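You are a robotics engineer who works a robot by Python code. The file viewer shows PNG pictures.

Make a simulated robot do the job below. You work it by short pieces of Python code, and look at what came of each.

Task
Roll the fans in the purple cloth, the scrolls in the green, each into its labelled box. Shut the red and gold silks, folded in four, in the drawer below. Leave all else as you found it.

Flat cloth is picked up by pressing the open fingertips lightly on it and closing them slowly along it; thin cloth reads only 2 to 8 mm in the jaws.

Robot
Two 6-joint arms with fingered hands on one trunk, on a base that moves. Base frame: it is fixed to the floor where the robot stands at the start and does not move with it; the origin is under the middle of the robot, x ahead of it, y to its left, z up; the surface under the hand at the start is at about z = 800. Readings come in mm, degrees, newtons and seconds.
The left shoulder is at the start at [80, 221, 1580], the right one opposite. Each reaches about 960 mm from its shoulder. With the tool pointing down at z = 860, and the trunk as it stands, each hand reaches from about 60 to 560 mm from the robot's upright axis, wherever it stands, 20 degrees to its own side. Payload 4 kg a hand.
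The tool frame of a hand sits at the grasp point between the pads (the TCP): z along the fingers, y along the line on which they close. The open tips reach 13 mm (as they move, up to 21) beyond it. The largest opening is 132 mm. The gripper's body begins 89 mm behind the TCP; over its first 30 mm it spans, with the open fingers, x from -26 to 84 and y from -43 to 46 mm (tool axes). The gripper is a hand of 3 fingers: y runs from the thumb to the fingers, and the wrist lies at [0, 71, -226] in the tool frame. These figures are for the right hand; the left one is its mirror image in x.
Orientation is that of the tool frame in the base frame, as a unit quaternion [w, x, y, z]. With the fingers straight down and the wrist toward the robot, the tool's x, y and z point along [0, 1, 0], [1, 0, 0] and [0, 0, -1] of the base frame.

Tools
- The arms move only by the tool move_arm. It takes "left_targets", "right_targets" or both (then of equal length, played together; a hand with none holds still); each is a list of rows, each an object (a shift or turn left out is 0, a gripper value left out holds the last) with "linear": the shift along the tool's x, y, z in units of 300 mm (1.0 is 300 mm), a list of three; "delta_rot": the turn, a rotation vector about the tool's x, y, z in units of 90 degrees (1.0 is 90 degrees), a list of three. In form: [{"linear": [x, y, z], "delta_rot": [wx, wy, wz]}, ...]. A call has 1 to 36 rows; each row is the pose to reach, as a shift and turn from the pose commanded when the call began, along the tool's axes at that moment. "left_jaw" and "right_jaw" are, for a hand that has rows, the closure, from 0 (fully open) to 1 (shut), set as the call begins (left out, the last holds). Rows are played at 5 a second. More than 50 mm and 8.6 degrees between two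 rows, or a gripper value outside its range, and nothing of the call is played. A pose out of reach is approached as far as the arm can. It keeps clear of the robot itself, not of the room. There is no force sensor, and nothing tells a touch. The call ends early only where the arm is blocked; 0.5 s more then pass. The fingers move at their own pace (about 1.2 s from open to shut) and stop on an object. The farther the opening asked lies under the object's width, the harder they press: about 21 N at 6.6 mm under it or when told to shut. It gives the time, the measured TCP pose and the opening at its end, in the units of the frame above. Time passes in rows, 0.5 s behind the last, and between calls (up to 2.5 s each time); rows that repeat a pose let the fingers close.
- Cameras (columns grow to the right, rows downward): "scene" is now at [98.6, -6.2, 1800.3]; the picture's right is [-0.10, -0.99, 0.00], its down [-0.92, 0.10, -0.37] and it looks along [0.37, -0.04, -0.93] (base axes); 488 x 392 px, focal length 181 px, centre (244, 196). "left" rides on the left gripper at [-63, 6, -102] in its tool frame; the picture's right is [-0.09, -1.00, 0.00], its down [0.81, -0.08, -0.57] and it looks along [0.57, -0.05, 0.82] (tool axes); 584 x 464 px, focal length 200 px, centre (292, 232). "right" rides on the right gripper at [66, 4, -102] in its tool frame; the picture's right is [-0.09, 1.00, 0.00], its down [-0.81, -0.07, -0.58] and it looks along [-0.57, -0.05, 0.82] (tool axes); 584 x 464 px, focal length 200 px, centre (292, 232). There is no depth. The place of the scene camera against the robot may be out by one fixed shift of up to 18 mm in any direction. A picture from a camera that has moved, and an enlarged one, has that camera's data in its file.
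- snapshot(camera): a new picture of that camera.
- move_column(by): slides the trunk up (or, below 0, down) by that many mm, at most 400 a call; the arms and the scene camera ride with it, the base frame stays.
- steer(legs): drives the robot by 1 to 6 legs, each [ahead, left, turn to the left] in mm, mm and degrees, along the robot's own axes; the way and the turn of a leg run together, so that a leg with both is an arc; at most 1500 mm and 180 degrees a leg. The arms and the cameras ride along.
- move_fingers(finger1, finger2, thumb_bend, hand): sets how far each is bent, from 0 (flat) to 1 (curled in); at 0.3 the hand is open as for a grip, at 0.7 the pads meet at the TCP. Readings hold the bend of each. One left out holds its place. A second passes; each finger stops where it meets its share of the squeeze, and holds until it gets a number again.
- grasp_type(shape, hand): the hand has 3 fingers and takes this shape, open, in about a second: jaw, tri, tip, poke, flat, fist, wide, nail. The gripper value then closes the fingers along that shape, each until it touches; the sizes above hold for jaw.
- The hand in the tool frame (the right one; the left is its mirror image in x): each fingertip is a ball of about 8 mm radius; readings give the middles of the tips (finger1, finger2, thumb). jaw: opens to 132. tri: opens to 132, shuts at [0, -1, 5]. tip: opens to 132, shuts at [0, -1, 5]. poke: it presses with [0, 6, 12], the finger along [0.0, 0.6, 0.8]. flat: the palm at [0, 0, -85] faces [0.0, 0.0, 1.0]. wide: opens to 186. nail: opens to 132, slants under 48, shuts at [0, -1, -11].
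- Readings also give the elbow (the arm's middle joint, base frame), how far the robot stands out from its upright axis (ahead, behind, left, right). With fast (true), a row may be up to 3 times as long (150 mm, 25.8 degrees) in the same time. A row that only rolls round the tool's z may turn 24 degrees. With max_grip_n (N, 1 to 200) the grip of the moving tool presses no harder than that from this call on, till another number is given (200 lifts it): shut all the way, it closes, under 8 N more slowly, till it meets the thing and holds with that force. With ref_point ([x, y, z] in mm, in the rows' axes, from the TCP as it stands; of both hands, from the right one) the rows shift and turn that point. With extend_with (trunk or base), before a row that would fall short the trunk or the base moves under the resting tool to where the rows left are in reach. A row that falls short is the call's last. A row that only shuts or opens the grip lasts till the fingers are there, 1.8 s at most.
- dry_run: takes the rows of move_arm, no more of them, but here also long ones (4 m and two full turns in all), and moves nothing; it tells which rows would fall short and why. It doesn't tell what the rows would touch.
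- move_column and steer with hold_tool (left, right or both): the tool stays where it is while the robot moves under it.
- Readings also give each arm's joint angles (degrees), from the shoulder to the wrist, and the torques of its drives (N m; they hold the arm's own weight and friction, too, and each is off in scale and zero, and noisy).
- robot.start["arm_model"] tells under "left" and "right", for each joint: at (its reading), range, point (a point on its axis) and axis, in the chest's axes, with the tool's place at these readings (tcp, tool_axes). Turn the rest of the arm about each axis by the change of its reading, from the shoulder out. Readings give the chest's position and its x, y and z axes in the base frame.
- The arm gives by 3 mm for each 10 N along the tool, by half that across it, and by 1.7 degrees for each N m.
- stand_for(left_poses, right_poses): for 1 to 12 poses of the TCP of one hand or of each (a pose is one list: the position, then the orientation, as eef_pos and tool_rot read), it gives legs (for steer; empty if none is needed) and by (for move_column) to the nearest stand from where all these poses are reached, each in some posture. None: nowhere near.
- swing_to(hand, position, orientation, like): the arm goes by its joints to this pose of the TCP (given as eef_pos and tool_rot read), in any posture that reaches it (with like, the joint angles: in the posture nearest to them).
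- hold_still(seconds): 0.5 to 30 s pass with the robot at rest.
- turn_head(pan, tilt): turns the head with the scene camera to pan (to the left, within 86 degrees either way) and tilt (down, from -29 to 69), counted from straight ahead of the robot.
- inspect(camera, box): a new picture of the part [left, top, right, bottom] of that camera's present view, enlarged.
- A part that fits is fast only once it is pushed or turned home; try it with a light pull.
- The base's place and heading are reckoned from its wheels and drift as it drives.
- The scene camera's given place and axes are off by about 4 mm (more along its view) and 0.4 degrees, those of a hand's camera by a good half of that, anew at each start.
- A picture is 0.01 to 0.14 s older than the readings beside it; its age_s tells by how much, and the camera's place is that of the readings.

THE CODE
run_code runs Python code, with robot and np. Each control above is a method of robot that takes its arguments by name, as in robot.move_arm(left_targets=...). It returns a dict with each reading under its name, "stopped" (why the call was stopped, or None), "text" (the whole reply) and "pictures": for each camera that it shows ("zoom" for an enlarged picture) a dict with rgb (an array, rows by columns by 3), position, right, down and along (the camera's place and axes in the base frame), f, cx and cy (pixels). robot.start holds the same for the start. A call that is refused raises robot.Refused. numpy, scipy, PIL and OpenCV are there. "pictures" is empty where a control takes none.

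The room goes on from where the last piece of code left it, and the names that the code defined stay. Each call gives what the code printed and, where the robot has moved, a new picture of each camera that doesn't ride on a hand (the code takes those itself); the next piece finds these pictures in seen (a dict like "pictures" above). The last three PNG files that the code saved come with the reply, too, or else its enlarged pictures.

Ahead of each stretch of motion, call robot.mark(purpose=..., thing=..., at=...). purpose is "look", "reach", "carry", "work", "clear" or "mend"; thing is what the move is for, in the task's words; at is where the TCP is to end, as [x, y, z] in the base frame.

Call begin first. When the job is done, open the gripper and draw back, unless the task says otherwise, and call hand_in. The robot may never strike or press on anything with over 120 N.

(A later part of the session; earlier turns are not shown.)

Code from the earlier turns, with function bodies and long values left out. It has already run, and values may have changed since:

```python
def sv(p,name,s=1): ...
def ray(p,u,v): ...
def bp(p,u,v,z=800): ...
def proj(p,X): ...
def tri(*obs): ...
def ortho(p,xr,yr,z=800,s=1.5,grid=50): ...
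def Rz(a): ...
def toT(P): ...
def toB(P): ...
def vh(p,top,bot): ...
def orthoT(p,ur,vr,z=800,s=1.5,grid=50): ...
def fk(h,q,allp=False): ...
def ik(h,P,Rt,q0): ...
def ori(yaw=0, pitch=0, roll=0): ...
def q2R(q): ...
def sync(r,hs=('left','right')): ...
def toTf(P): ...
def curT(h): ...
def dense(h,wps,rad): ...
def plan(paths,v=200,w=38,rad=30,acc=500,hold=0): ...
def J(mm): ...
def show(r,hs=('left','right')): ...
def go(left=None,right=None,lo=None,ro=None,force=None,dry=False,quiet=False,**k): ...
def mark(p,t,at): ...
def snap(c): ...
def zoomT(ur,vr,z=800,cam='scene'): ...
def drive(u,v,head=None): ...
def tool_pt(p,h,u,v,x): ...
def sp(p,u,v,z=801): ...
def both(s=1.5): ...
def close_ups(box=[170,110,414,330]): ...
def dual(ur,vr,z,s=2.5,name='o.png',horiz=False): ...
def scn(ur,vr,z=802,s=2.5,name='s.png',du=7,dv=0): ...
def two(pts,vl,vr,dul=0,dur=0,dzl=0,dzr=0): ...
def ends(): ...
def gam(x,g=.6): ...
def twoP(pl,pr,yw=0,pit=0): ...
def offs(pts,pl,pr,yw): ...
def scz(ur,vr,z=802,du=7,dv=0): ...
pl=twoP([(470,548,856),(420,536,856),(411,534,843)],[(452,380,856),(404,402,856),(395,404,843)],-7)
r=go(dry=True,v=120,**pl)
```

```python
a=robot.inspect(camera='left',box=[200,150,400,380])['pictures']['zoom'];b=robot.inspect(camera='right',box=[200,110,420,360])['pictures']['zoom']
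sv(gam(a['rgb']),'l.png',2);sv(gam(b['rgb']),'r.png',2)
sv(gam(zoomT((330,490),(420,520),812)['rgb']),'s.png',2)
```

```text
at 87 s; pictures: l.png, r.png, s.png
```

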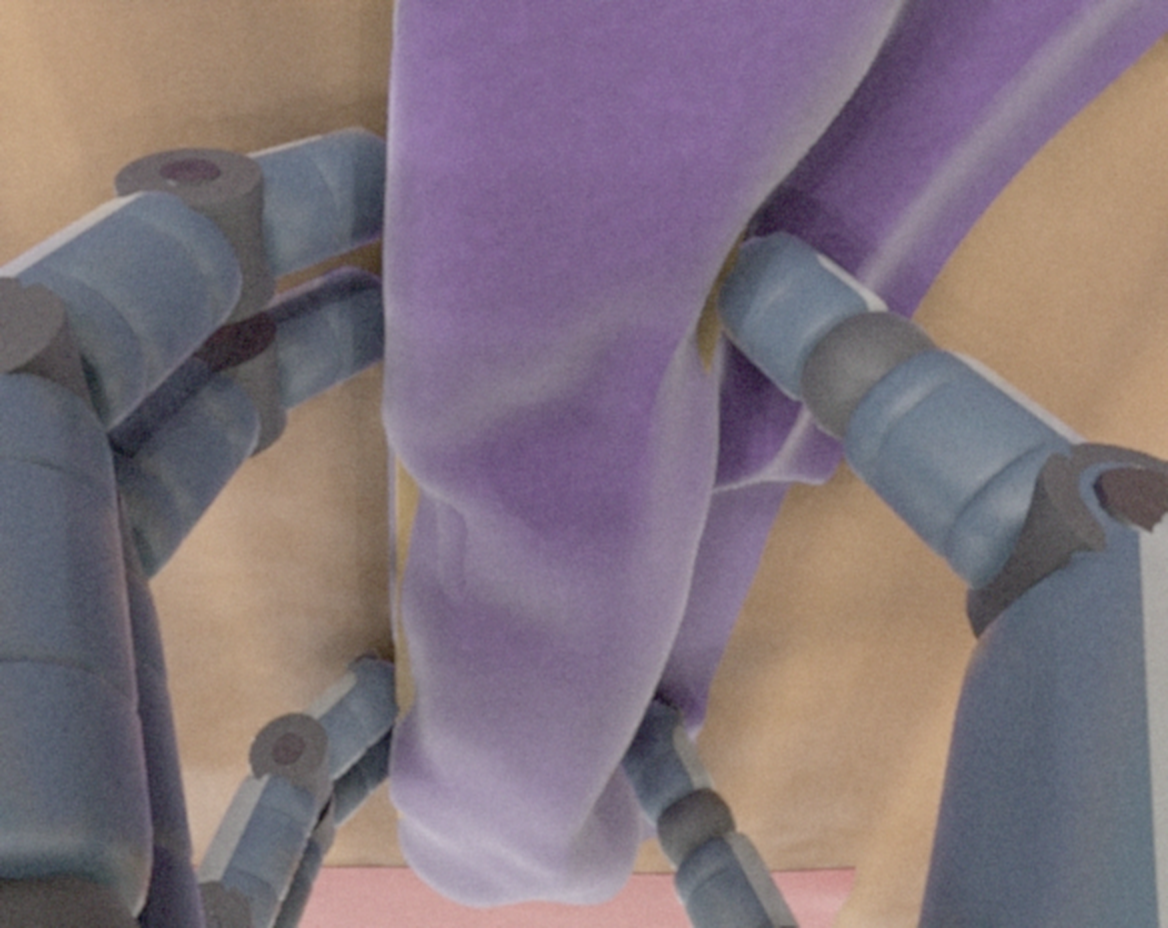

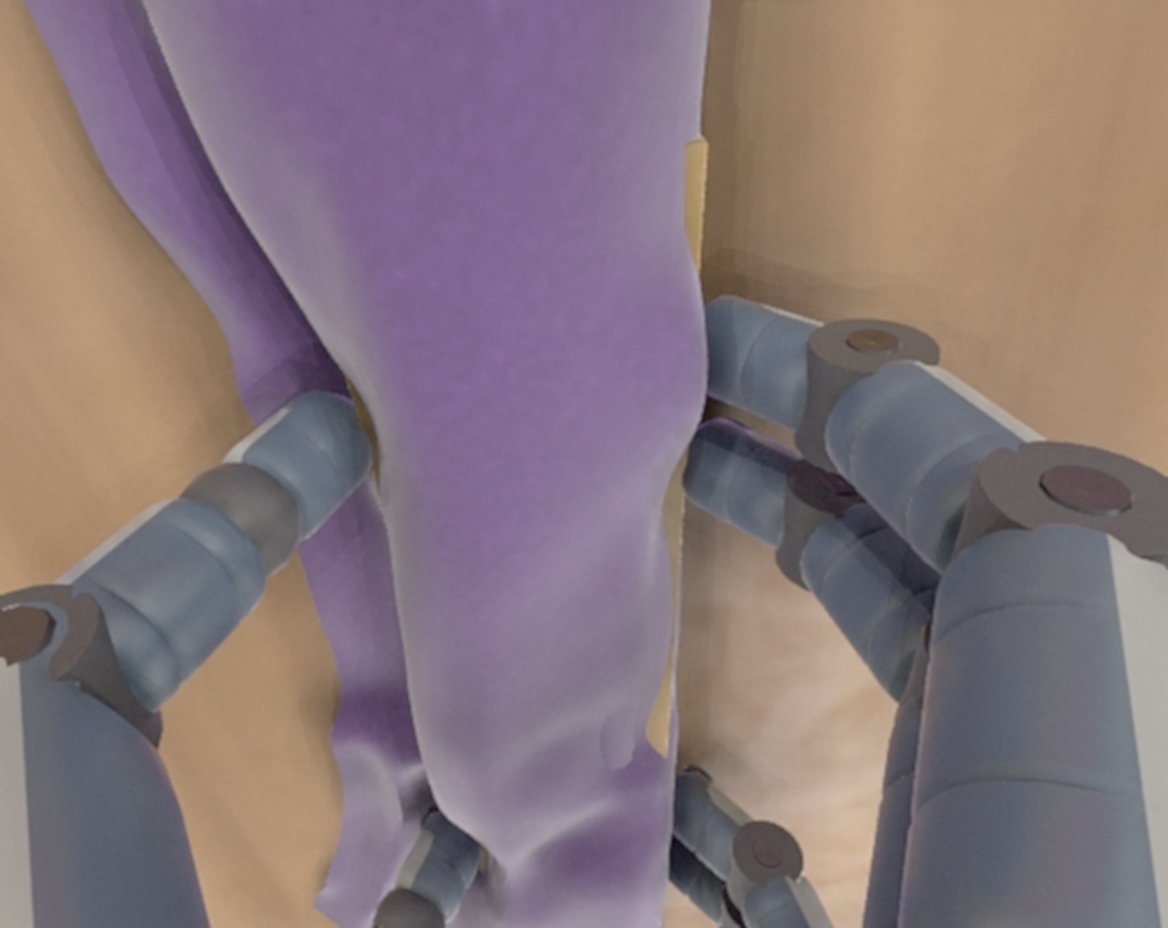

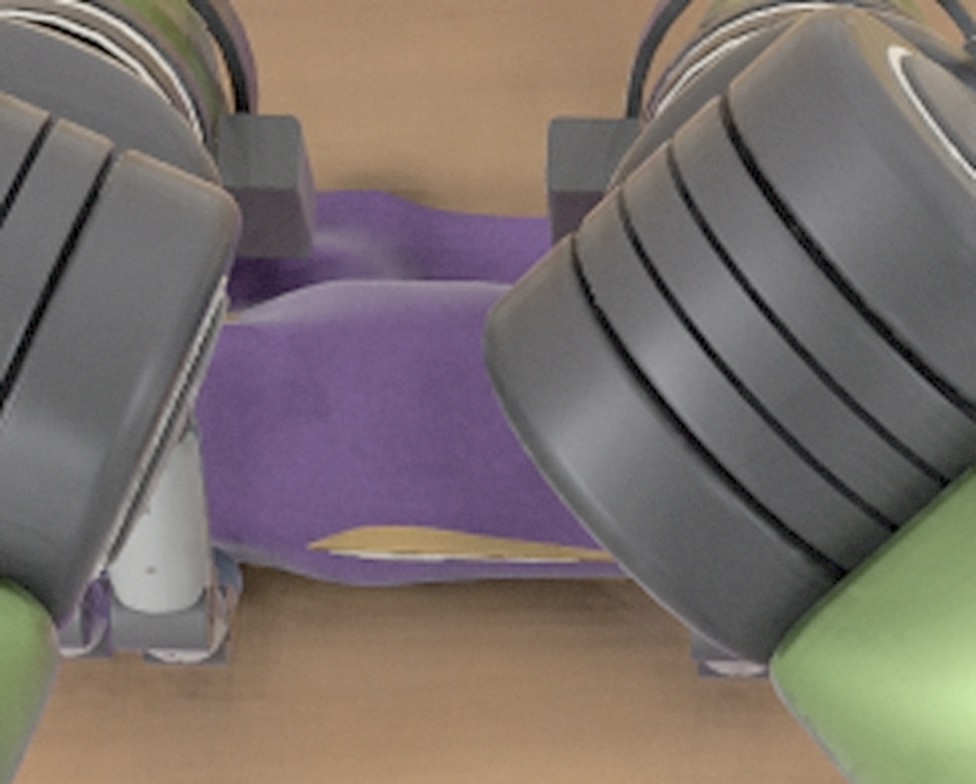

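```python
Lc,Rc=snap('left'),snap('right')
for n,(u,v),x in [('DIP',(303,287),-21),('DIPouter',(277,289),-19),('PIPouter',(164,358),-22),('thDIP',(553,356),-8),('thDIPouter',(573,343),-4),('thPIPouter',(708,432),-11)]:
    print('L',n,tool_pt(Lc,'left',u/1.5,v/1.5,x))
for n,(u,v),x in [('DIP',(583,303),21),('DIPouter',(608,305),19),('PIPouter',(715,378),22),('thDIP',(322,372),8),('thDIPouter',(303,357),4),('thPIPouter',(188,447),11)]:
    print('R',n,tool_pt(Rc,'right',u/1.5,v/1.5,x))
def rigid(pts,half,dl=(0,0,0),dr=(0,0,0)):
    L=[];R=[]
    for u,v,z,yw,pit in pts:
        n=Rz(np.radians(yw))@[0,half,0]
        L.append((np.array([u,v,z])+n+dl,ori(-180+yw,pit)));R.append((np.array([u,v,z])-n+dr,ori(180+yw,pit)))
    return dict(left=L,right=R)
half=np.hypot(16,130)/2
go(dry=True,**rigid([(410,469,850,-7,0),(600,469,872,0,0),(730,469,868,0,3),(759,469,848,0,5)],half))
```

```text
L DIP [-21.   46.  -14.7]
L DIPouter [-19.   54.7 -13.6]
L PIPouter [-22.   58.7 -54. ]
L thDIP [ -8.  -34.9 -22.7]
L thDIPouter [ -4.  -49.   -7.4]
L thPIPouter [-11.  -62.3 -54. ]
R DIP [ 21.   42.3 -20.5]
R DIPouter [ 19.   50.6 -19.4]
R PIPouter [ 22.   53.3 -56.8]
R thDIP [  8. -39. -28.]
R thDIPouter [  4.  -52.2 -13.1]
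R thPIPouter [ 11.  -61.1 -56.8]
12 rows every row is in reach
left fingertips at the last pose, as now bent (base frame): [[853.0, 319.0, 840.0], [845.0, 296.0, 840.0], [910.0, 290.0, 846.0]]
right fingertips at the last pose, as now bent (base frame): [[808.0, 171.0, 840.0], [814.0, 194.0, 840.0], [875.0, 163.0, 847.0]]
at 91 s; pictures: scene
```

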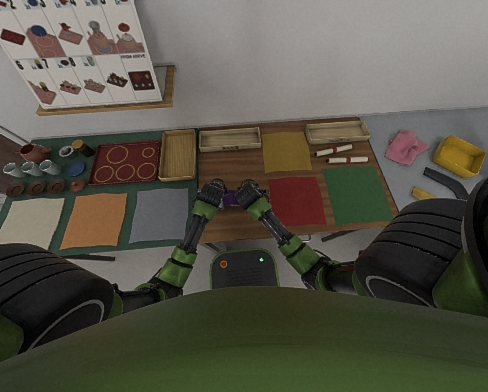

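```python
mark('carry','fans',(759,534,848))
go(force=12,v=120,rad=20,**rigid([(403,469,818,-7,0),(408,469,850,-7,0),(480,469,868,-4,0),(640,469,870,0,1)],half))
both();_=scn((560,850),(280,660),842,s=3)
```

```text
left T [639.9 534.4 868.9] cmd [640.  534.5 870. ] gap 45.7 tips [[-12.0, 30.9, 5.2], [12.1, 30.8, 5.0], [0.1, -31.5, 3.6]] q [-17.2, 21.3, 0.0, 78.4, -12.5, -60.3, -161.1] tq [-0.76, 16.92, 0.66, 7.5, 0.11, 0.53, 0.1]
right T [640.4 403.6 869.7] cmd [640.  403.5 870. ] gap 50.5 tips [[11.8, 33.0, 5.0], [-11.8, 33.1, 5.2], [-0.7, -33.0, 3.6]] q [-17.9, 21.7, 0.0, 78.0, -14.0, -60.9, -158.9] tq [-1.81, 17.19, -0.37, 7.88, 0.01, 0.54, 0.06]
t 94.3 stopped None chest 1410.4
at 96 s; pictures: scene, l.png, r.png, s.png
```

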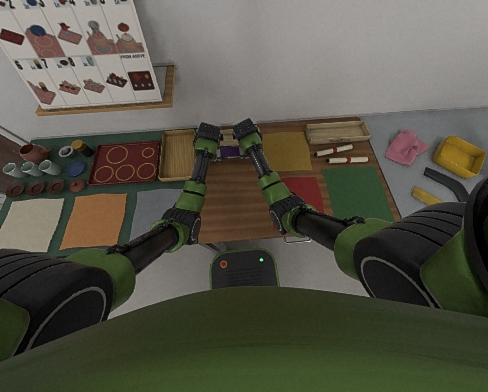

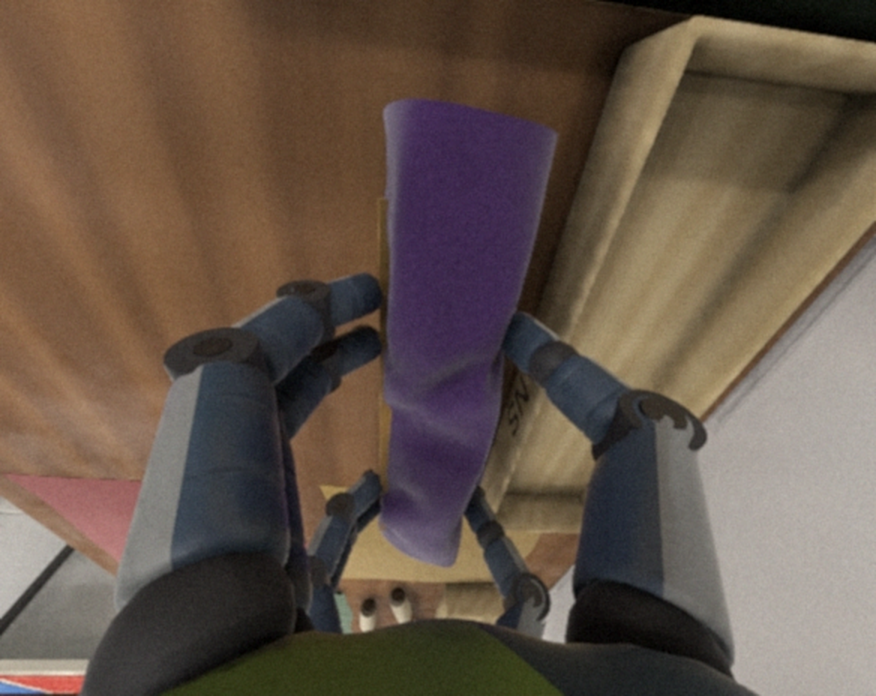

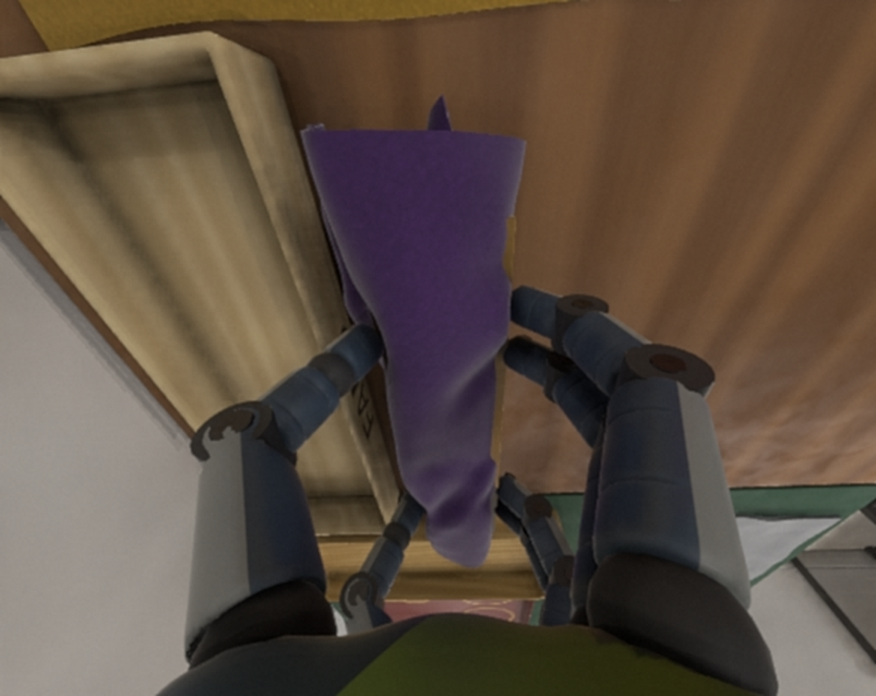

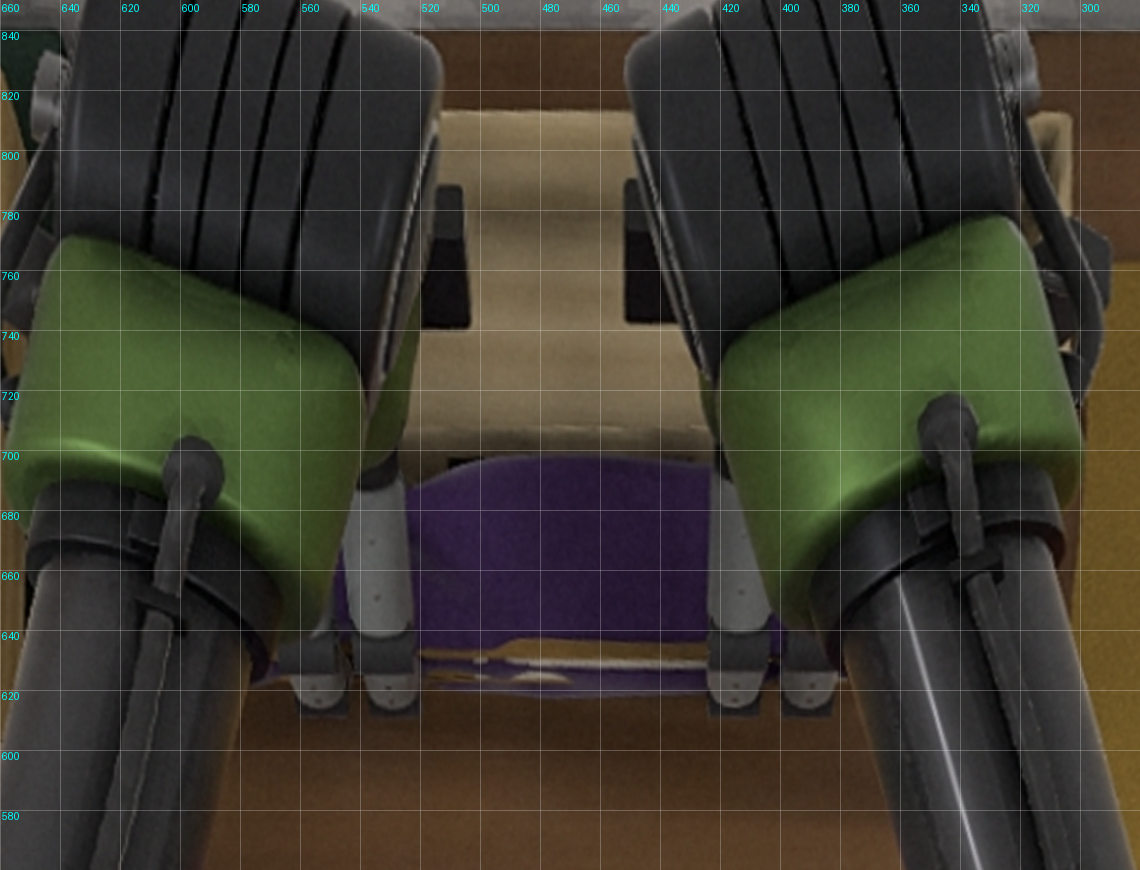

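```python
a,b=snap('left'),snap('right')
Pb=scz((690,830),(290,640),842)
def spz(p,u,v,z): 
    x=proj(p,toB([u,v,z]));return (p,x[0],x[1])
for n,p,uv in [('NL rim',a,(694,17)),('NR rim',b,(215,33)),('NL base',a,(624,48)),('NR base',b,(277,63)),('NL inner',a,(699,37)),('floor NL',a,(683,72)),('floor FL',a,(848,95)),('floor FR',b,(22,100))]:
    print(n,[toT(bp(p,uv[0]/1.5,uv[1]/1.5,z)) for z in (800,805,842,846)])
dual((680,840),(280,660),843,s=3)
```

```text
NL rim [array([731.7, 644.7, 800. ]), array([728.7, 643.3, 805. ]), array([706.9, 633. , 842. ]), array([704.5, 631.8, 846. ])]
NR rim [array([724.4, 294.8, 800. ]), array([721.8, 296.1, 805. ]), array([702.4, 305.5, 842. ]), array([700.3, 306.5, 846. ])]
NL base [array([707.8, 633.6, 800. ]), array([705.5, 632.5, 805. ]), array([688.9, 624.6, 842. ]), array([687.1, 623.7, 846. ])]
NR base [array([702.9, 305.9, 800. ]), array([700.9, 306.9, 805. ]), array([686.2, 313.8, 842. ]), array([684.6, 314.6, 846. ])]
NL inner [array([737. , 639.6, 800. ]), array([733.9, 638.3, 805. ]), array([710.9, 629.1, 842. ]), array([708.4, 628.1, 846. ])]
floor NL [array([736.4, 628.9, 800. ]), array([733.3, 628. , 805. ]), array([710.4, 621.1, 842. ]), array([708. , 620.3, 846. ])]
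floor FL [array([814.8, 628.6, 800. ]), array([809.4, 627.6, 805. ]), array([769.5, 620.8, 842. ]), array([765.2, 620.1, 846. ])]
floor FR [array([822.7, 306.2, 800. ]), array([817.2, 307.1, 805. ]), array([776.6, 314. , 842. ]), array([772.2, 314.8, 846. ])]
at 96 s; pictures: o.png
```

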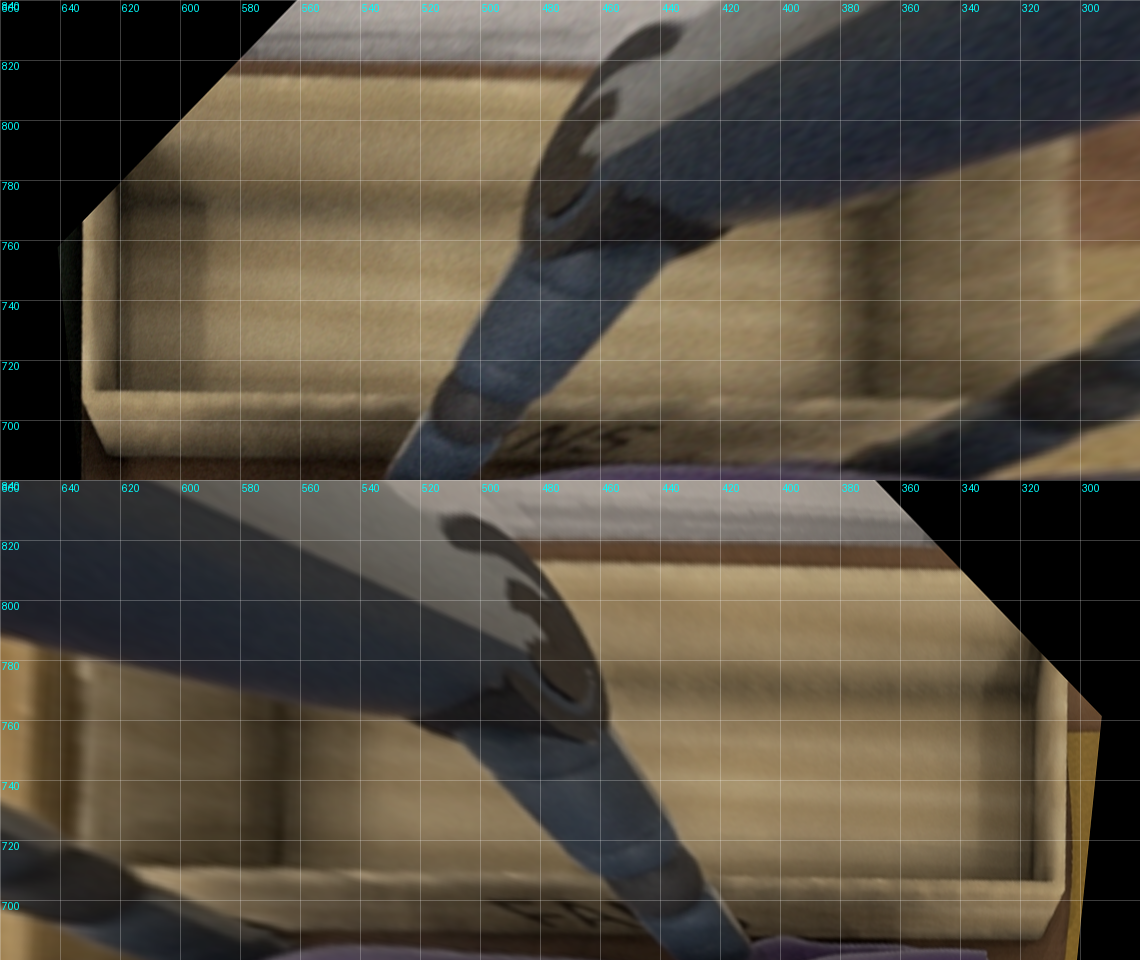

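```python
pl=rigid([(700,469,866,-.7,2),(752,469,865,-.7,3),(760,469,856,-.7,3),(760,469,845.5,-.7,3)],half)
r=go(dry=True,v=70,**pl)
if 'fall short' not in r['text']:
    go(v=70,rad=8,**pl);both();dual((680,840),(280,660),842,s=3)
```

```text
11 rows every row is in reach
left fingertips at the last pose, as now bent (base frame): [[855.0, 319.0, 838.0], [848.0, 296.0, 838.0], [911.0, 289.0, 843.0]]
right fingertips at the last pose, as now bent (base frame): [[808.0, 171.0, 839.0], [815.0, 194.0, 839.0], [874.0, 163.0, 844.0]]
left T [762.4 534.8 843.7] cmd [760.8 534.5 845.5] gap 45.7 tips [[-12.0, 30.9, 5.2], [12.1, 30.8, 5.0], [0.1, -31.5, 3.6]] q [-14.2, 47.3, 0.0, 29.4, -15.8, -35.3, -157.6] tq [-1.07, 24.12, 0.53, 7.15, 0.18, 0.76, 0.19]
right T [761.4 404.2 843.3] cmd [759.2 403.5 845.5] gap 50.5 tips [[11.8, 33.0, 5.0], [-11.8, 33.1, 5.2], [-0.7, -33.0, 3.6]] q [-14.7, 47.4, 0.0, 29.1, -18.6, -36.2, -153.0] tq [-2.63, 24.01, -0.61, 7.12, 0.06, 0.58, 0.17]
t 99.2 stopped None chest 1410.3
at 99 s; pictures: scene, l.png, r.png, o.png
```

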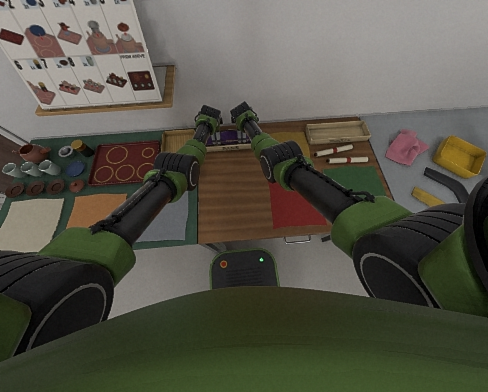

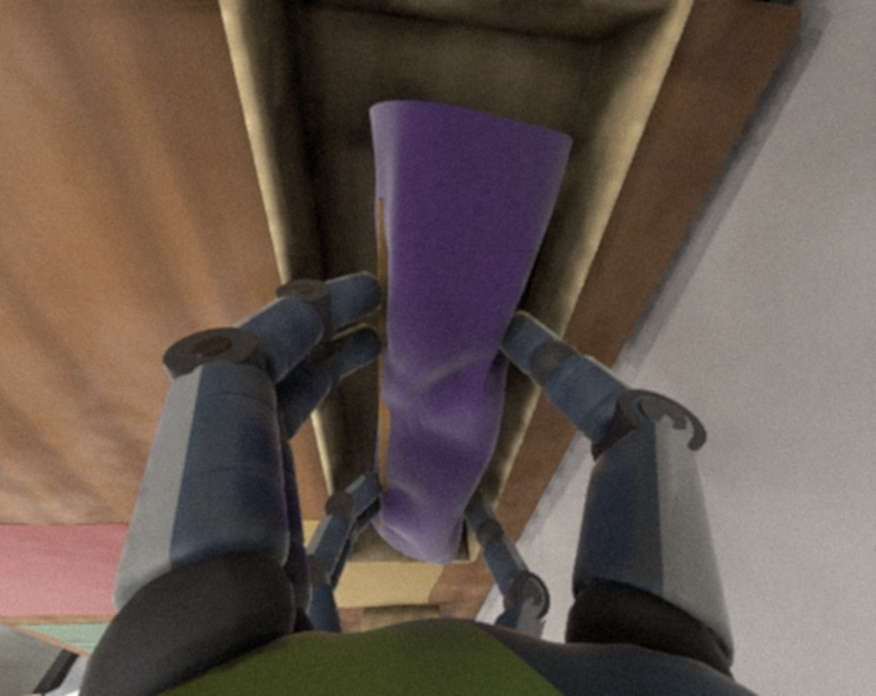

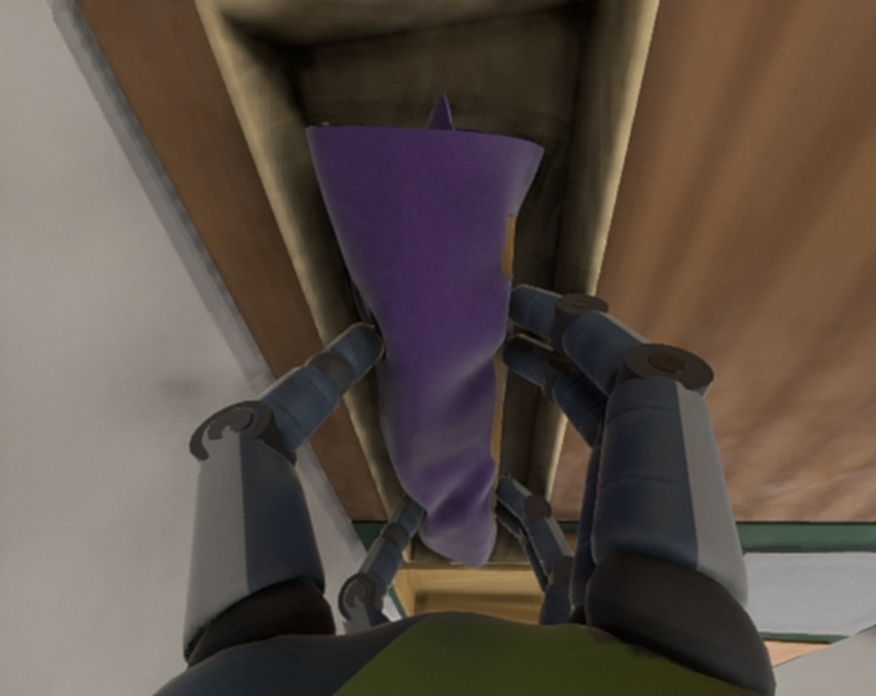

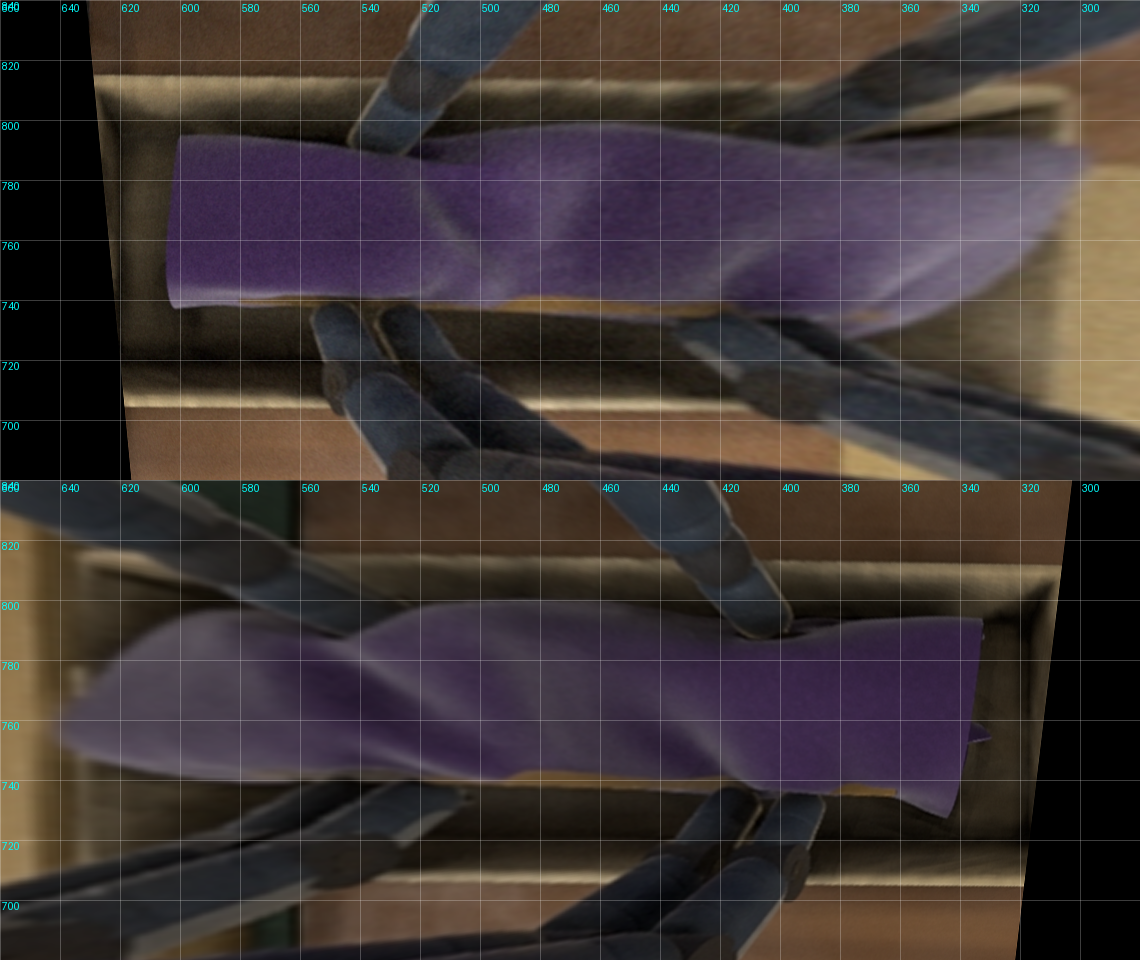

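```python
go(v=30,quiet=True,**rigid([(757,469,842.5,-.7,2)],half))
mark('clear','fans',(745,540,885))
go(v=40,lo=57,ro=61,force=200,acc=80,**rigid([(757,469,845,-.7,2),(755,469,880,-.7,3)],half))
both();dual((680,840),(280,660),820,s=3)
```

```text
left T [755.9 534.6 879.3] cmd [755.8 534.5 880. ] gap 57.6 tips [[-12.6, 37.0, 4.8], [12.8, 37.1, 5.4], [-0.8, -38.4, 4.8]] q [-14.3, 42.2, 0.0, 45.1, -12.7, -45.8, -161.5] tq [-0.47, 22.28, 0.32, 7.54, 0.0, 0.34, -0.06]
right T [754.2 403.7 880.2] cmd [754.2 403.5 880. ] gap 61.7 tips [[11.9, 39.6, 4.6], [-11.6, 38.3, 4.9], [-0.4, -39.8, 3.8]] q [-14.9, 41.4, 0.0, 46.5, -15.1, -46.8, -157.7] tq [-1.62, 22.05, -0.51, 7.59, -0.15, 0.35, -0.09]
t 103.0 stopped None chest 1410.3
at 103 s; pictures: scene, l.png, r.png, o.png
```

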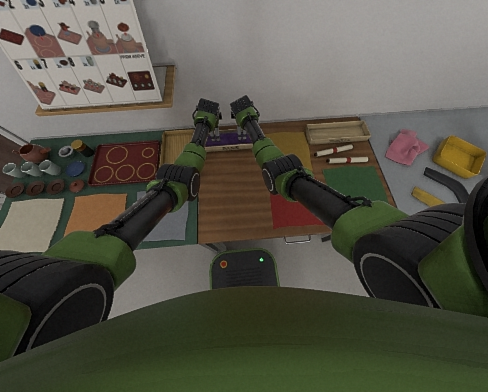

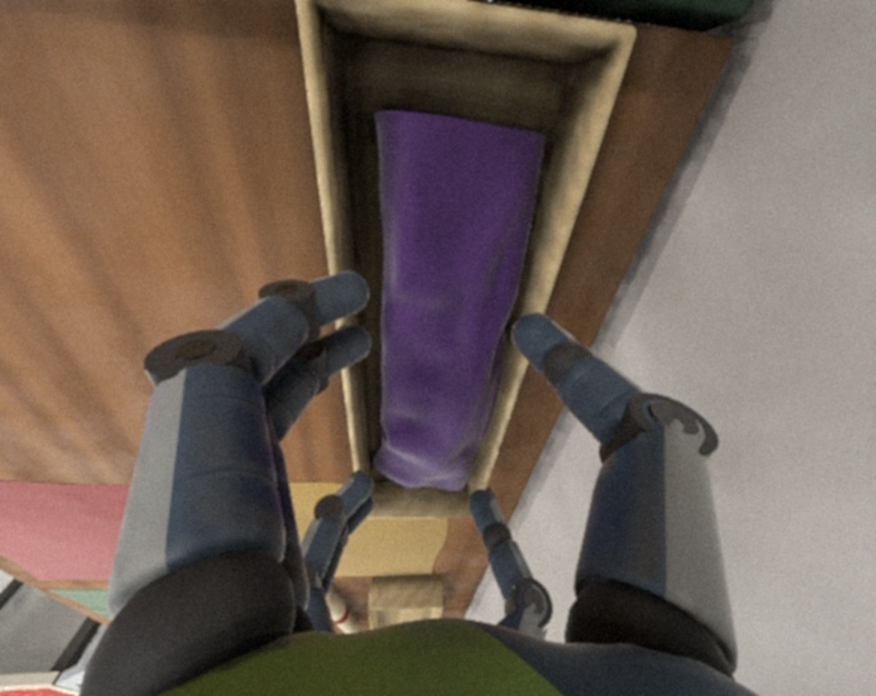

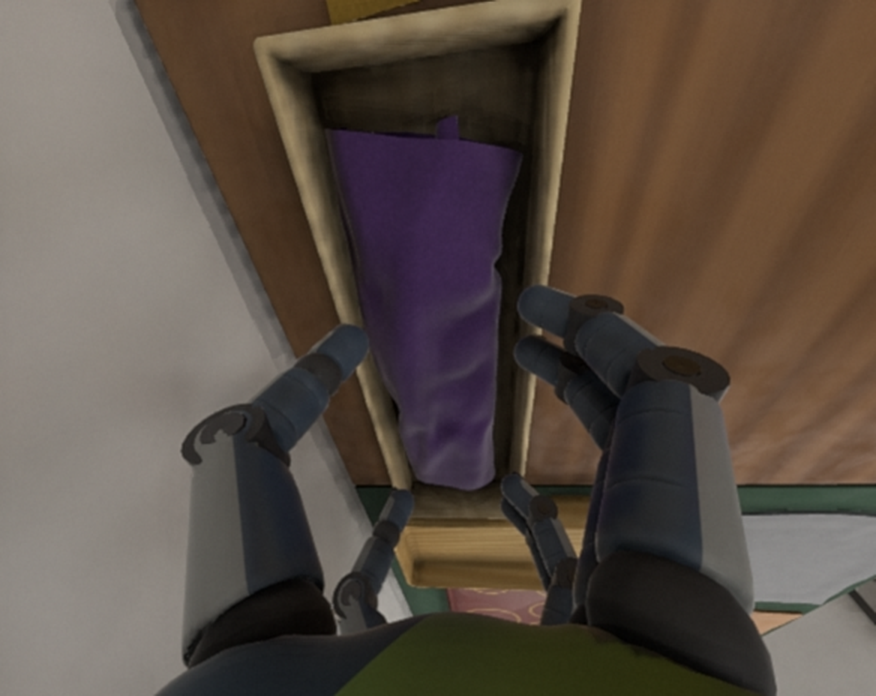

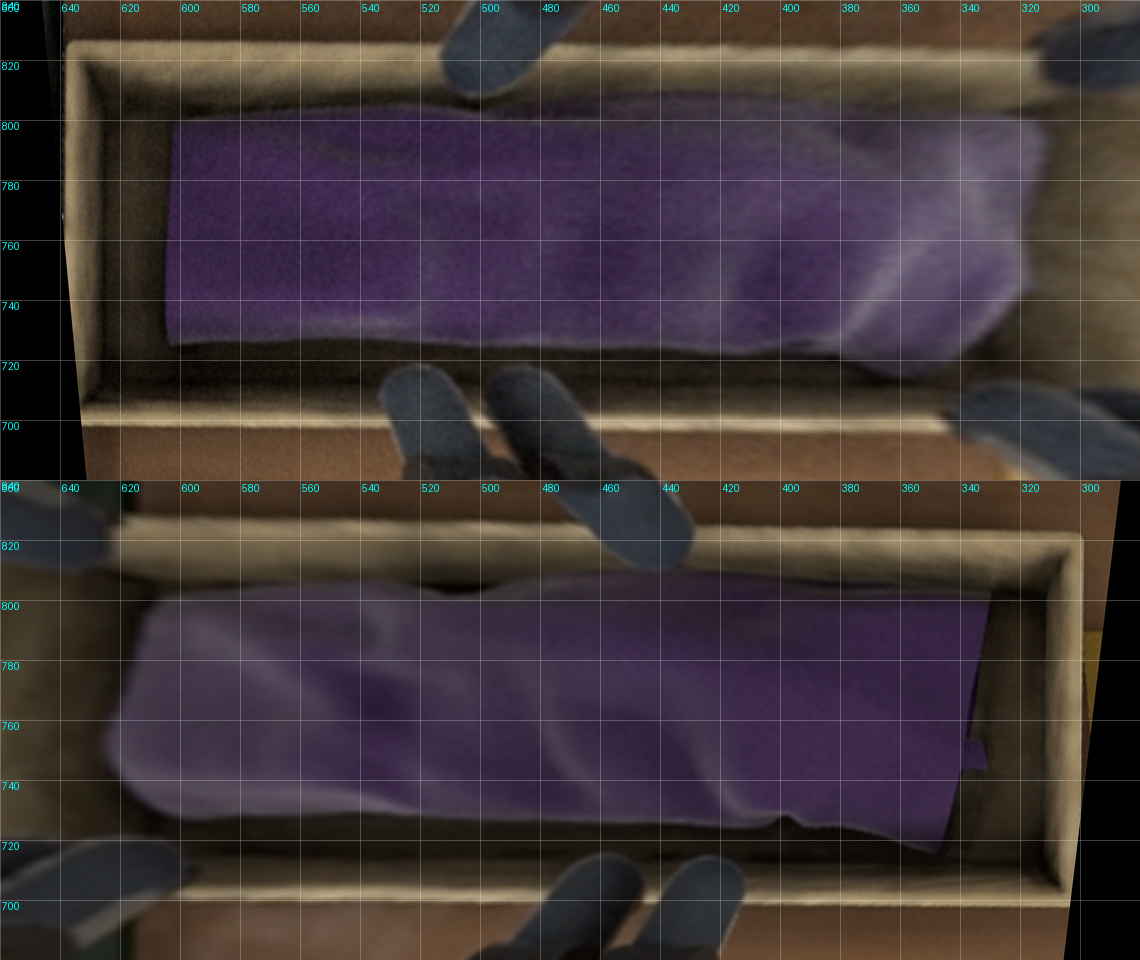

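```python
mark('reach','scrolls',(520,-330,900))
pl=dict(left=[((700,560,900),ori(-178)),((480,655,905),ori(-168))],right=[((700,380,900),ori(178)),((520,270,900),ori(168))])
r=go(dry=True,v=220,**pl)
if 'fall short' not in r['text']:
    go(v=220,lo=32,ro=44,**pl)
    _=scn((680,850),(280,660),820,s=3,name='f.png')
    drive(-15,-133)
    _=scn((200,840),(-330,60),812,s=2)
```

```text
10 rows every row is in reach
left fingertips at the last pose, as now bent (base frame): [[609.0, 508.0, 899.0], [607.0, 484.0, 899.0], [683.0, 490.0, 899.0]]
right fingertips at the last pose, as now bent (base frame): [[535.0, 120.0, 895.0], [547.0, 141.0, 895.0], [610.0, 93.0, 896.0]]
left T [479.4 655.4 904.9] cmd [480. 655. 905.] gap 32.6 tips [[-12.0, 24.6, 5.1], [11.2, 24.1, 5.0], [0.6, -25.1, 4.0]] q [-7.4, -4.0, 0.0, 116.8, -12.3, -74.3, -162.1] tq [0.48, 7.75, 0.25, 6.91, 0.0, 0.5, -0.08]
right T [519.7 270.  900.6] cmd [520. 270. 900.] gap 43.4 tips [[11.3, 30.3, 4.2], [-12.3, 30.5, 5.8], [0.1, -31.7, 4.4]] q [-6.2, 1.3, 0.0, 110.3, -12.5, -73.3, -161.7] tq [-1.71, 9.7, -0.49, 6.94, -0.25, 0.45, 0.02]
t 105.9 stopped None chest 1410.4
stopped in leg 1: the robot was blocked (the scanner: something stands in the base's way); the commanded pose is now the measured one [-47.9, -102.7, -16.5] [ -17. -112.    0.]
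left T [476.2  77.1 904.3] cmd [476.2  77.1 904.3] gap 32.6 tips [[-12.0, 24.6, 5.1], [11.2, 24.1, 5.0], [0.6, -25.1, 4.0]] q [-7.4, -4.0, 0.0, 116.7, -12.3, -74.2, -162.1] tq [-0.09, 8.09, 0.15, 7.01, -0.09, 0.39, -0.1]
right T [ 512.9 -308.2  899.9] cmd [ 512.9 -308.2  899.9] gap 43.4 tips [[11.3, 30.3, 4.2], [-12.3, 30.5, 5.8], [0.1, -31.7, 4.4]] q [-6.2, 1.3, 0.0, 110.2, -12.5, -73.2, -161.7] tq [-1.49, 10.22, -0.48, 7.45, -0.22, 0.39, -0.05]
t 113.9 stopped stopped in leg 1: the robot was blocked (the scanner: something stands in the base's way); the commanded pose is now the measured one chest 1410.4
at 114 s; pictures: scene, f.png, s.png
```

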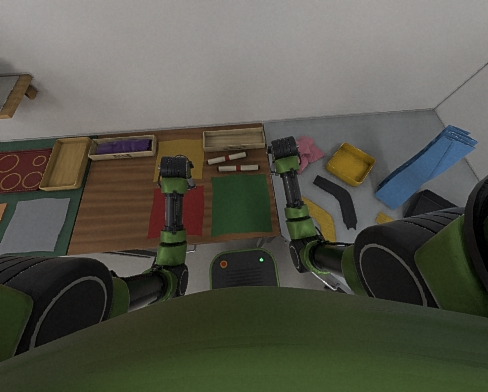

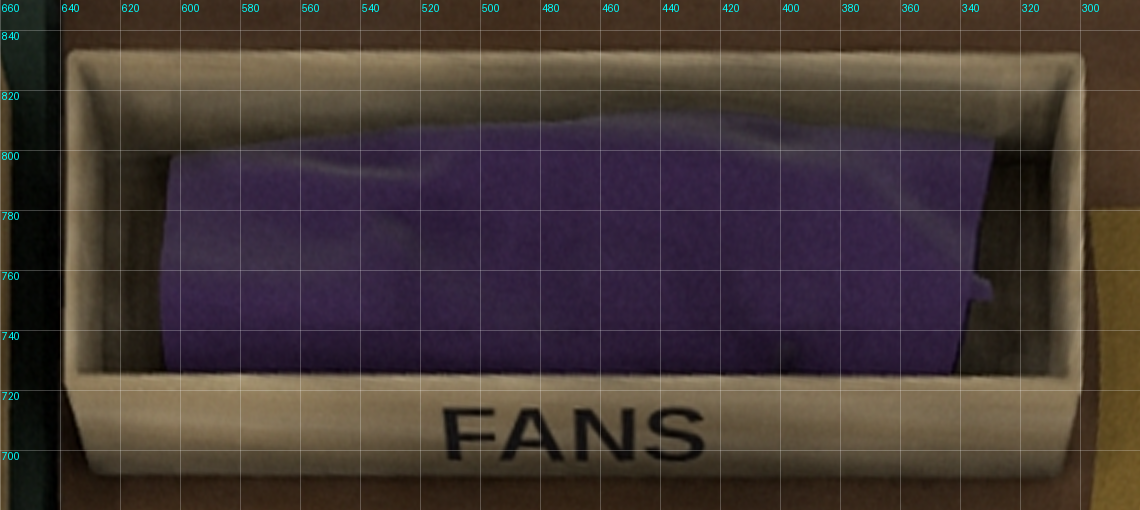

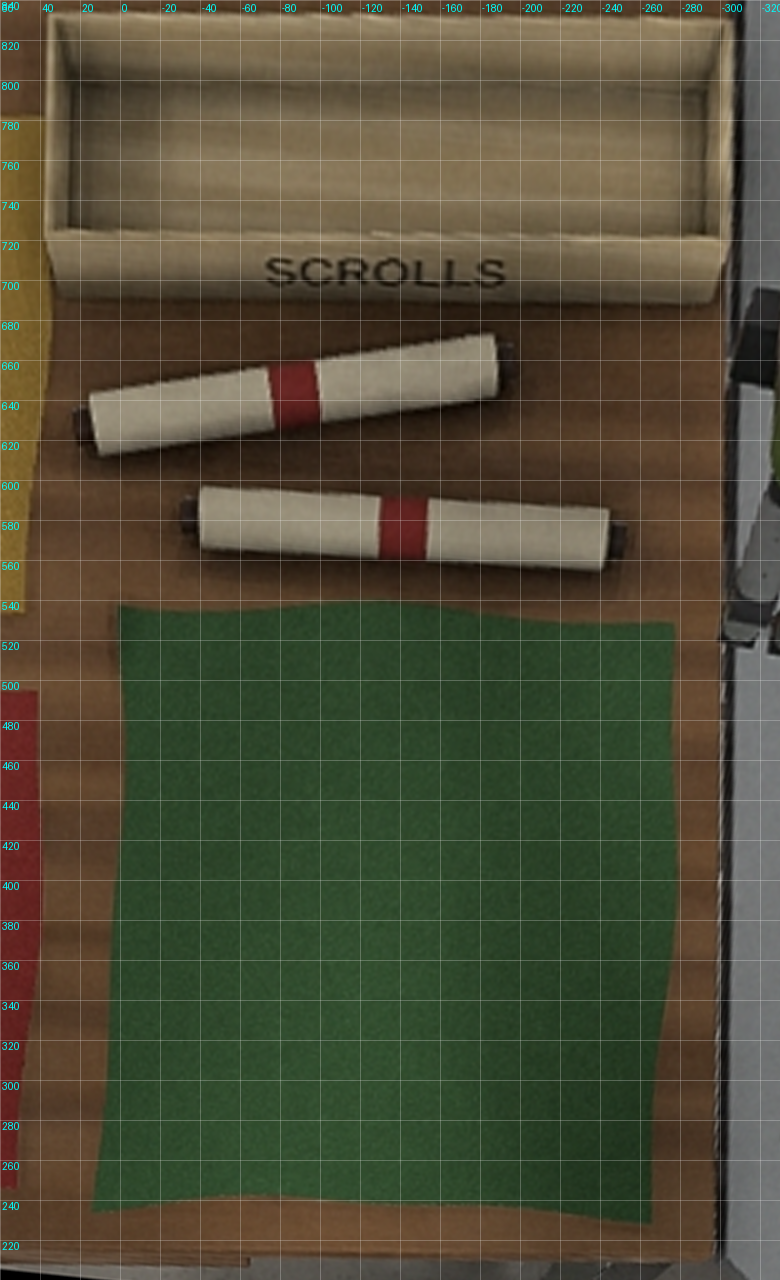

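```python
mark('reach','scrolls',(574.5,-141.5,819))
go(right=[((565,-165,885),ori(176)),((574.5,-141.5,858),ori(177))],v=200,rad=25)
orthoT(snap('right'),(500,720),(-300,60),z=815,s=3,grid=20).save('o.png');sv(snap('right'),'r.png',1.5)
```

```text
right T [ 574.2 -141.   858. ] cmd [ 574.5 -141.5  858. ] gap 43.4 tips [[11.3, 30.3, 4.2], [-12.3, 30.5, 5.8], [0.1, -31.7, 4.4]] q [-24.1, 15.3, 0.0, 85.4, -18.5, -65.1, -150.6] tq [-1.28, 14.57, -0.34, 7.52, -0.2, 0.44, -0.08]
t 115.8 stopped None chest 1410.4
at 116 s; pictures: scene, o.png, r.png
```

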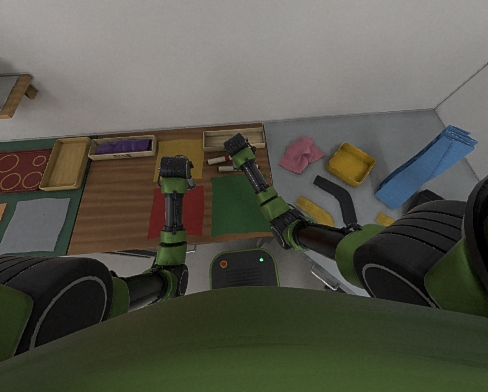

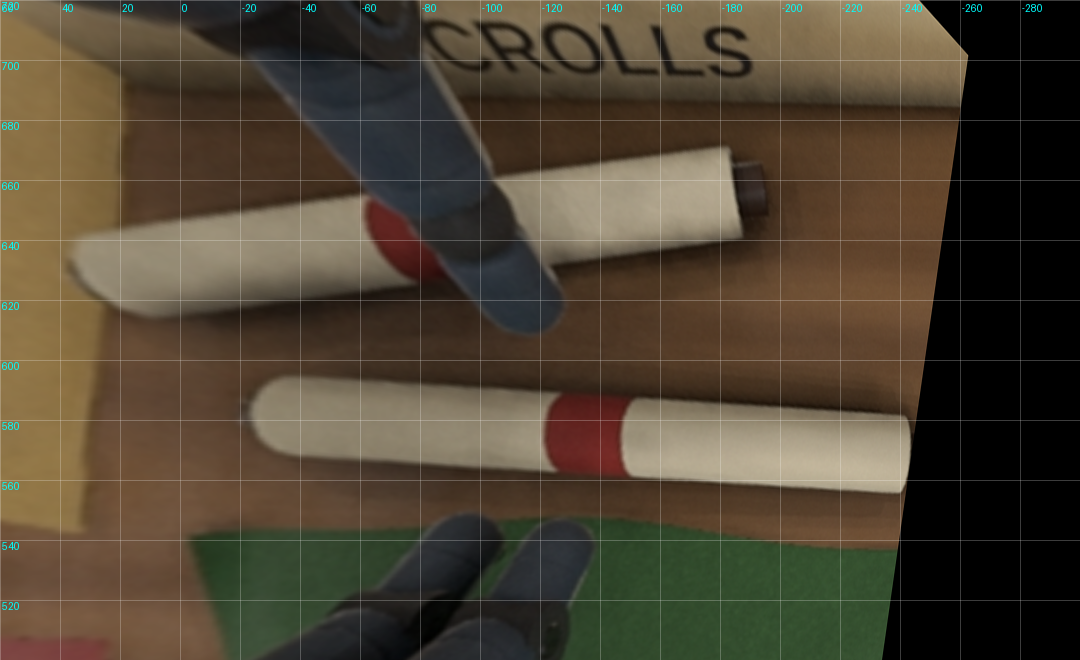

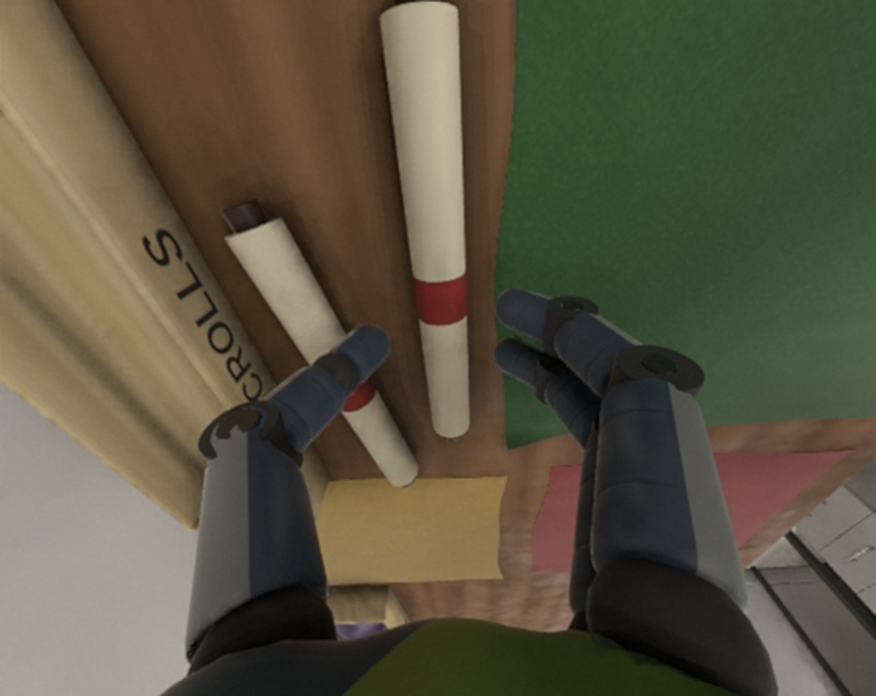

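```python
go(right=[((575,-140.5,817.5),ori(176.7))],v=100,quiet=True)
r=go(right=[((575,-140.5,817.5),None)],ro=0,force=8)
assert 20<r['right_finger_gap']<29
mark('carry','scrolls',(438,-135,819))
go(right=[((573,-140,838),None),((442,-135,838),ori(178)),((438,-135,819),ori(178))],v=150,rad=14)
orthoT(snap('right'),(340,560),(-300,60),z=815,s=3,grid=20).save('o.png')
```

```text
right T [ 574.8 -140.2  817.7] cmd [ 575.  -140.5  817.5] gap 23.8 tips [[12.2, 20.4, 5.1], [-12.4, 19.1, 5.2], [0.5, -21.2, 3.8]] q [-24.2, 15.3, 0.0, 78.7, -20.0, -58.9, -147.5] tq [-1.55, 15.14, -0.35, 7.39, -0.29, 0.4, -0.03]
t 118.6 stopped None chest 1410.4
right T [ 437.6 -134.3  819.3] cmd [ 438. -135.  819.] gap 24.0 tips [[11.9, 19.4, 4.6], [-12.4, 19.1, 5.2], [0.5, -21.2, 3.8]] q [-33.8, -3.1, 0.0, 101.4, -24.4, -66.0, -140.2] tq [-1.95, 8.54, -0.66, 7.28, -0.37, 0.38, -0.01]
t 120.7 stopped None chest 1410.4
at 121 s; pictures: scene, o.png
```

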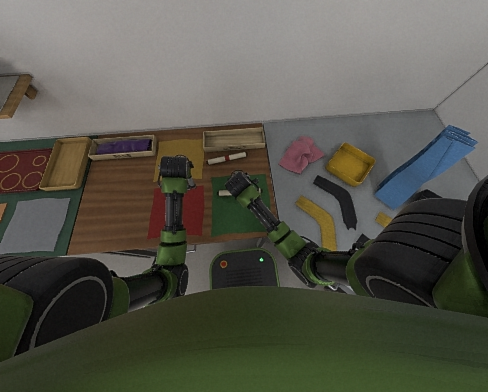

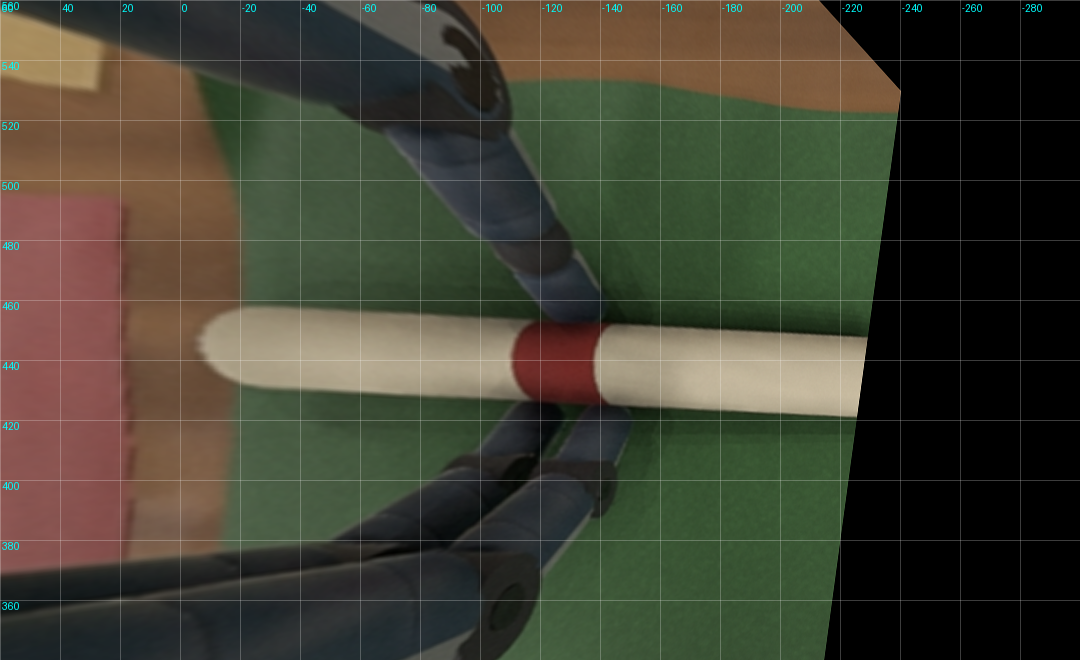

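```python
mark('clear','scrolls',(438,-135,850))
go(right=[((438,-135,819.5),None)],ro=40,force=200,quiet=True)
mark('reach','scrolls',(643,-85.5,818))
go(right=[((440,-135,858),None),((635,-88,860),ori(187.8)),((643,-85.5,850),ori(187.8))],v=200,rad=22)
orthoT(snap('right'),(560,720),(-220,60),z=813,s=3,grid=20).save('o.png');_=scn((200,560),(-330,60),814,s=2)
```

```text
right T [642.6 -85.  850.1] cmd [643.  -85.5 850. ] gap 38.9 tips [[12.4, 27.7, 4.9], [-11.6, 28.5, 5.3], [0.0, -29.3, 3.7]] q [-25.2, 29.2, 0.0, 63.1, -13.5, -54.5, -158.6] tq [-1.19, 19.26, -0.59, 7.09, -0.13, 0.45, -0.07]
t 124.1 stopped None chest 1410.4
at 124 s; pictures: scene, o.png, s.png
```

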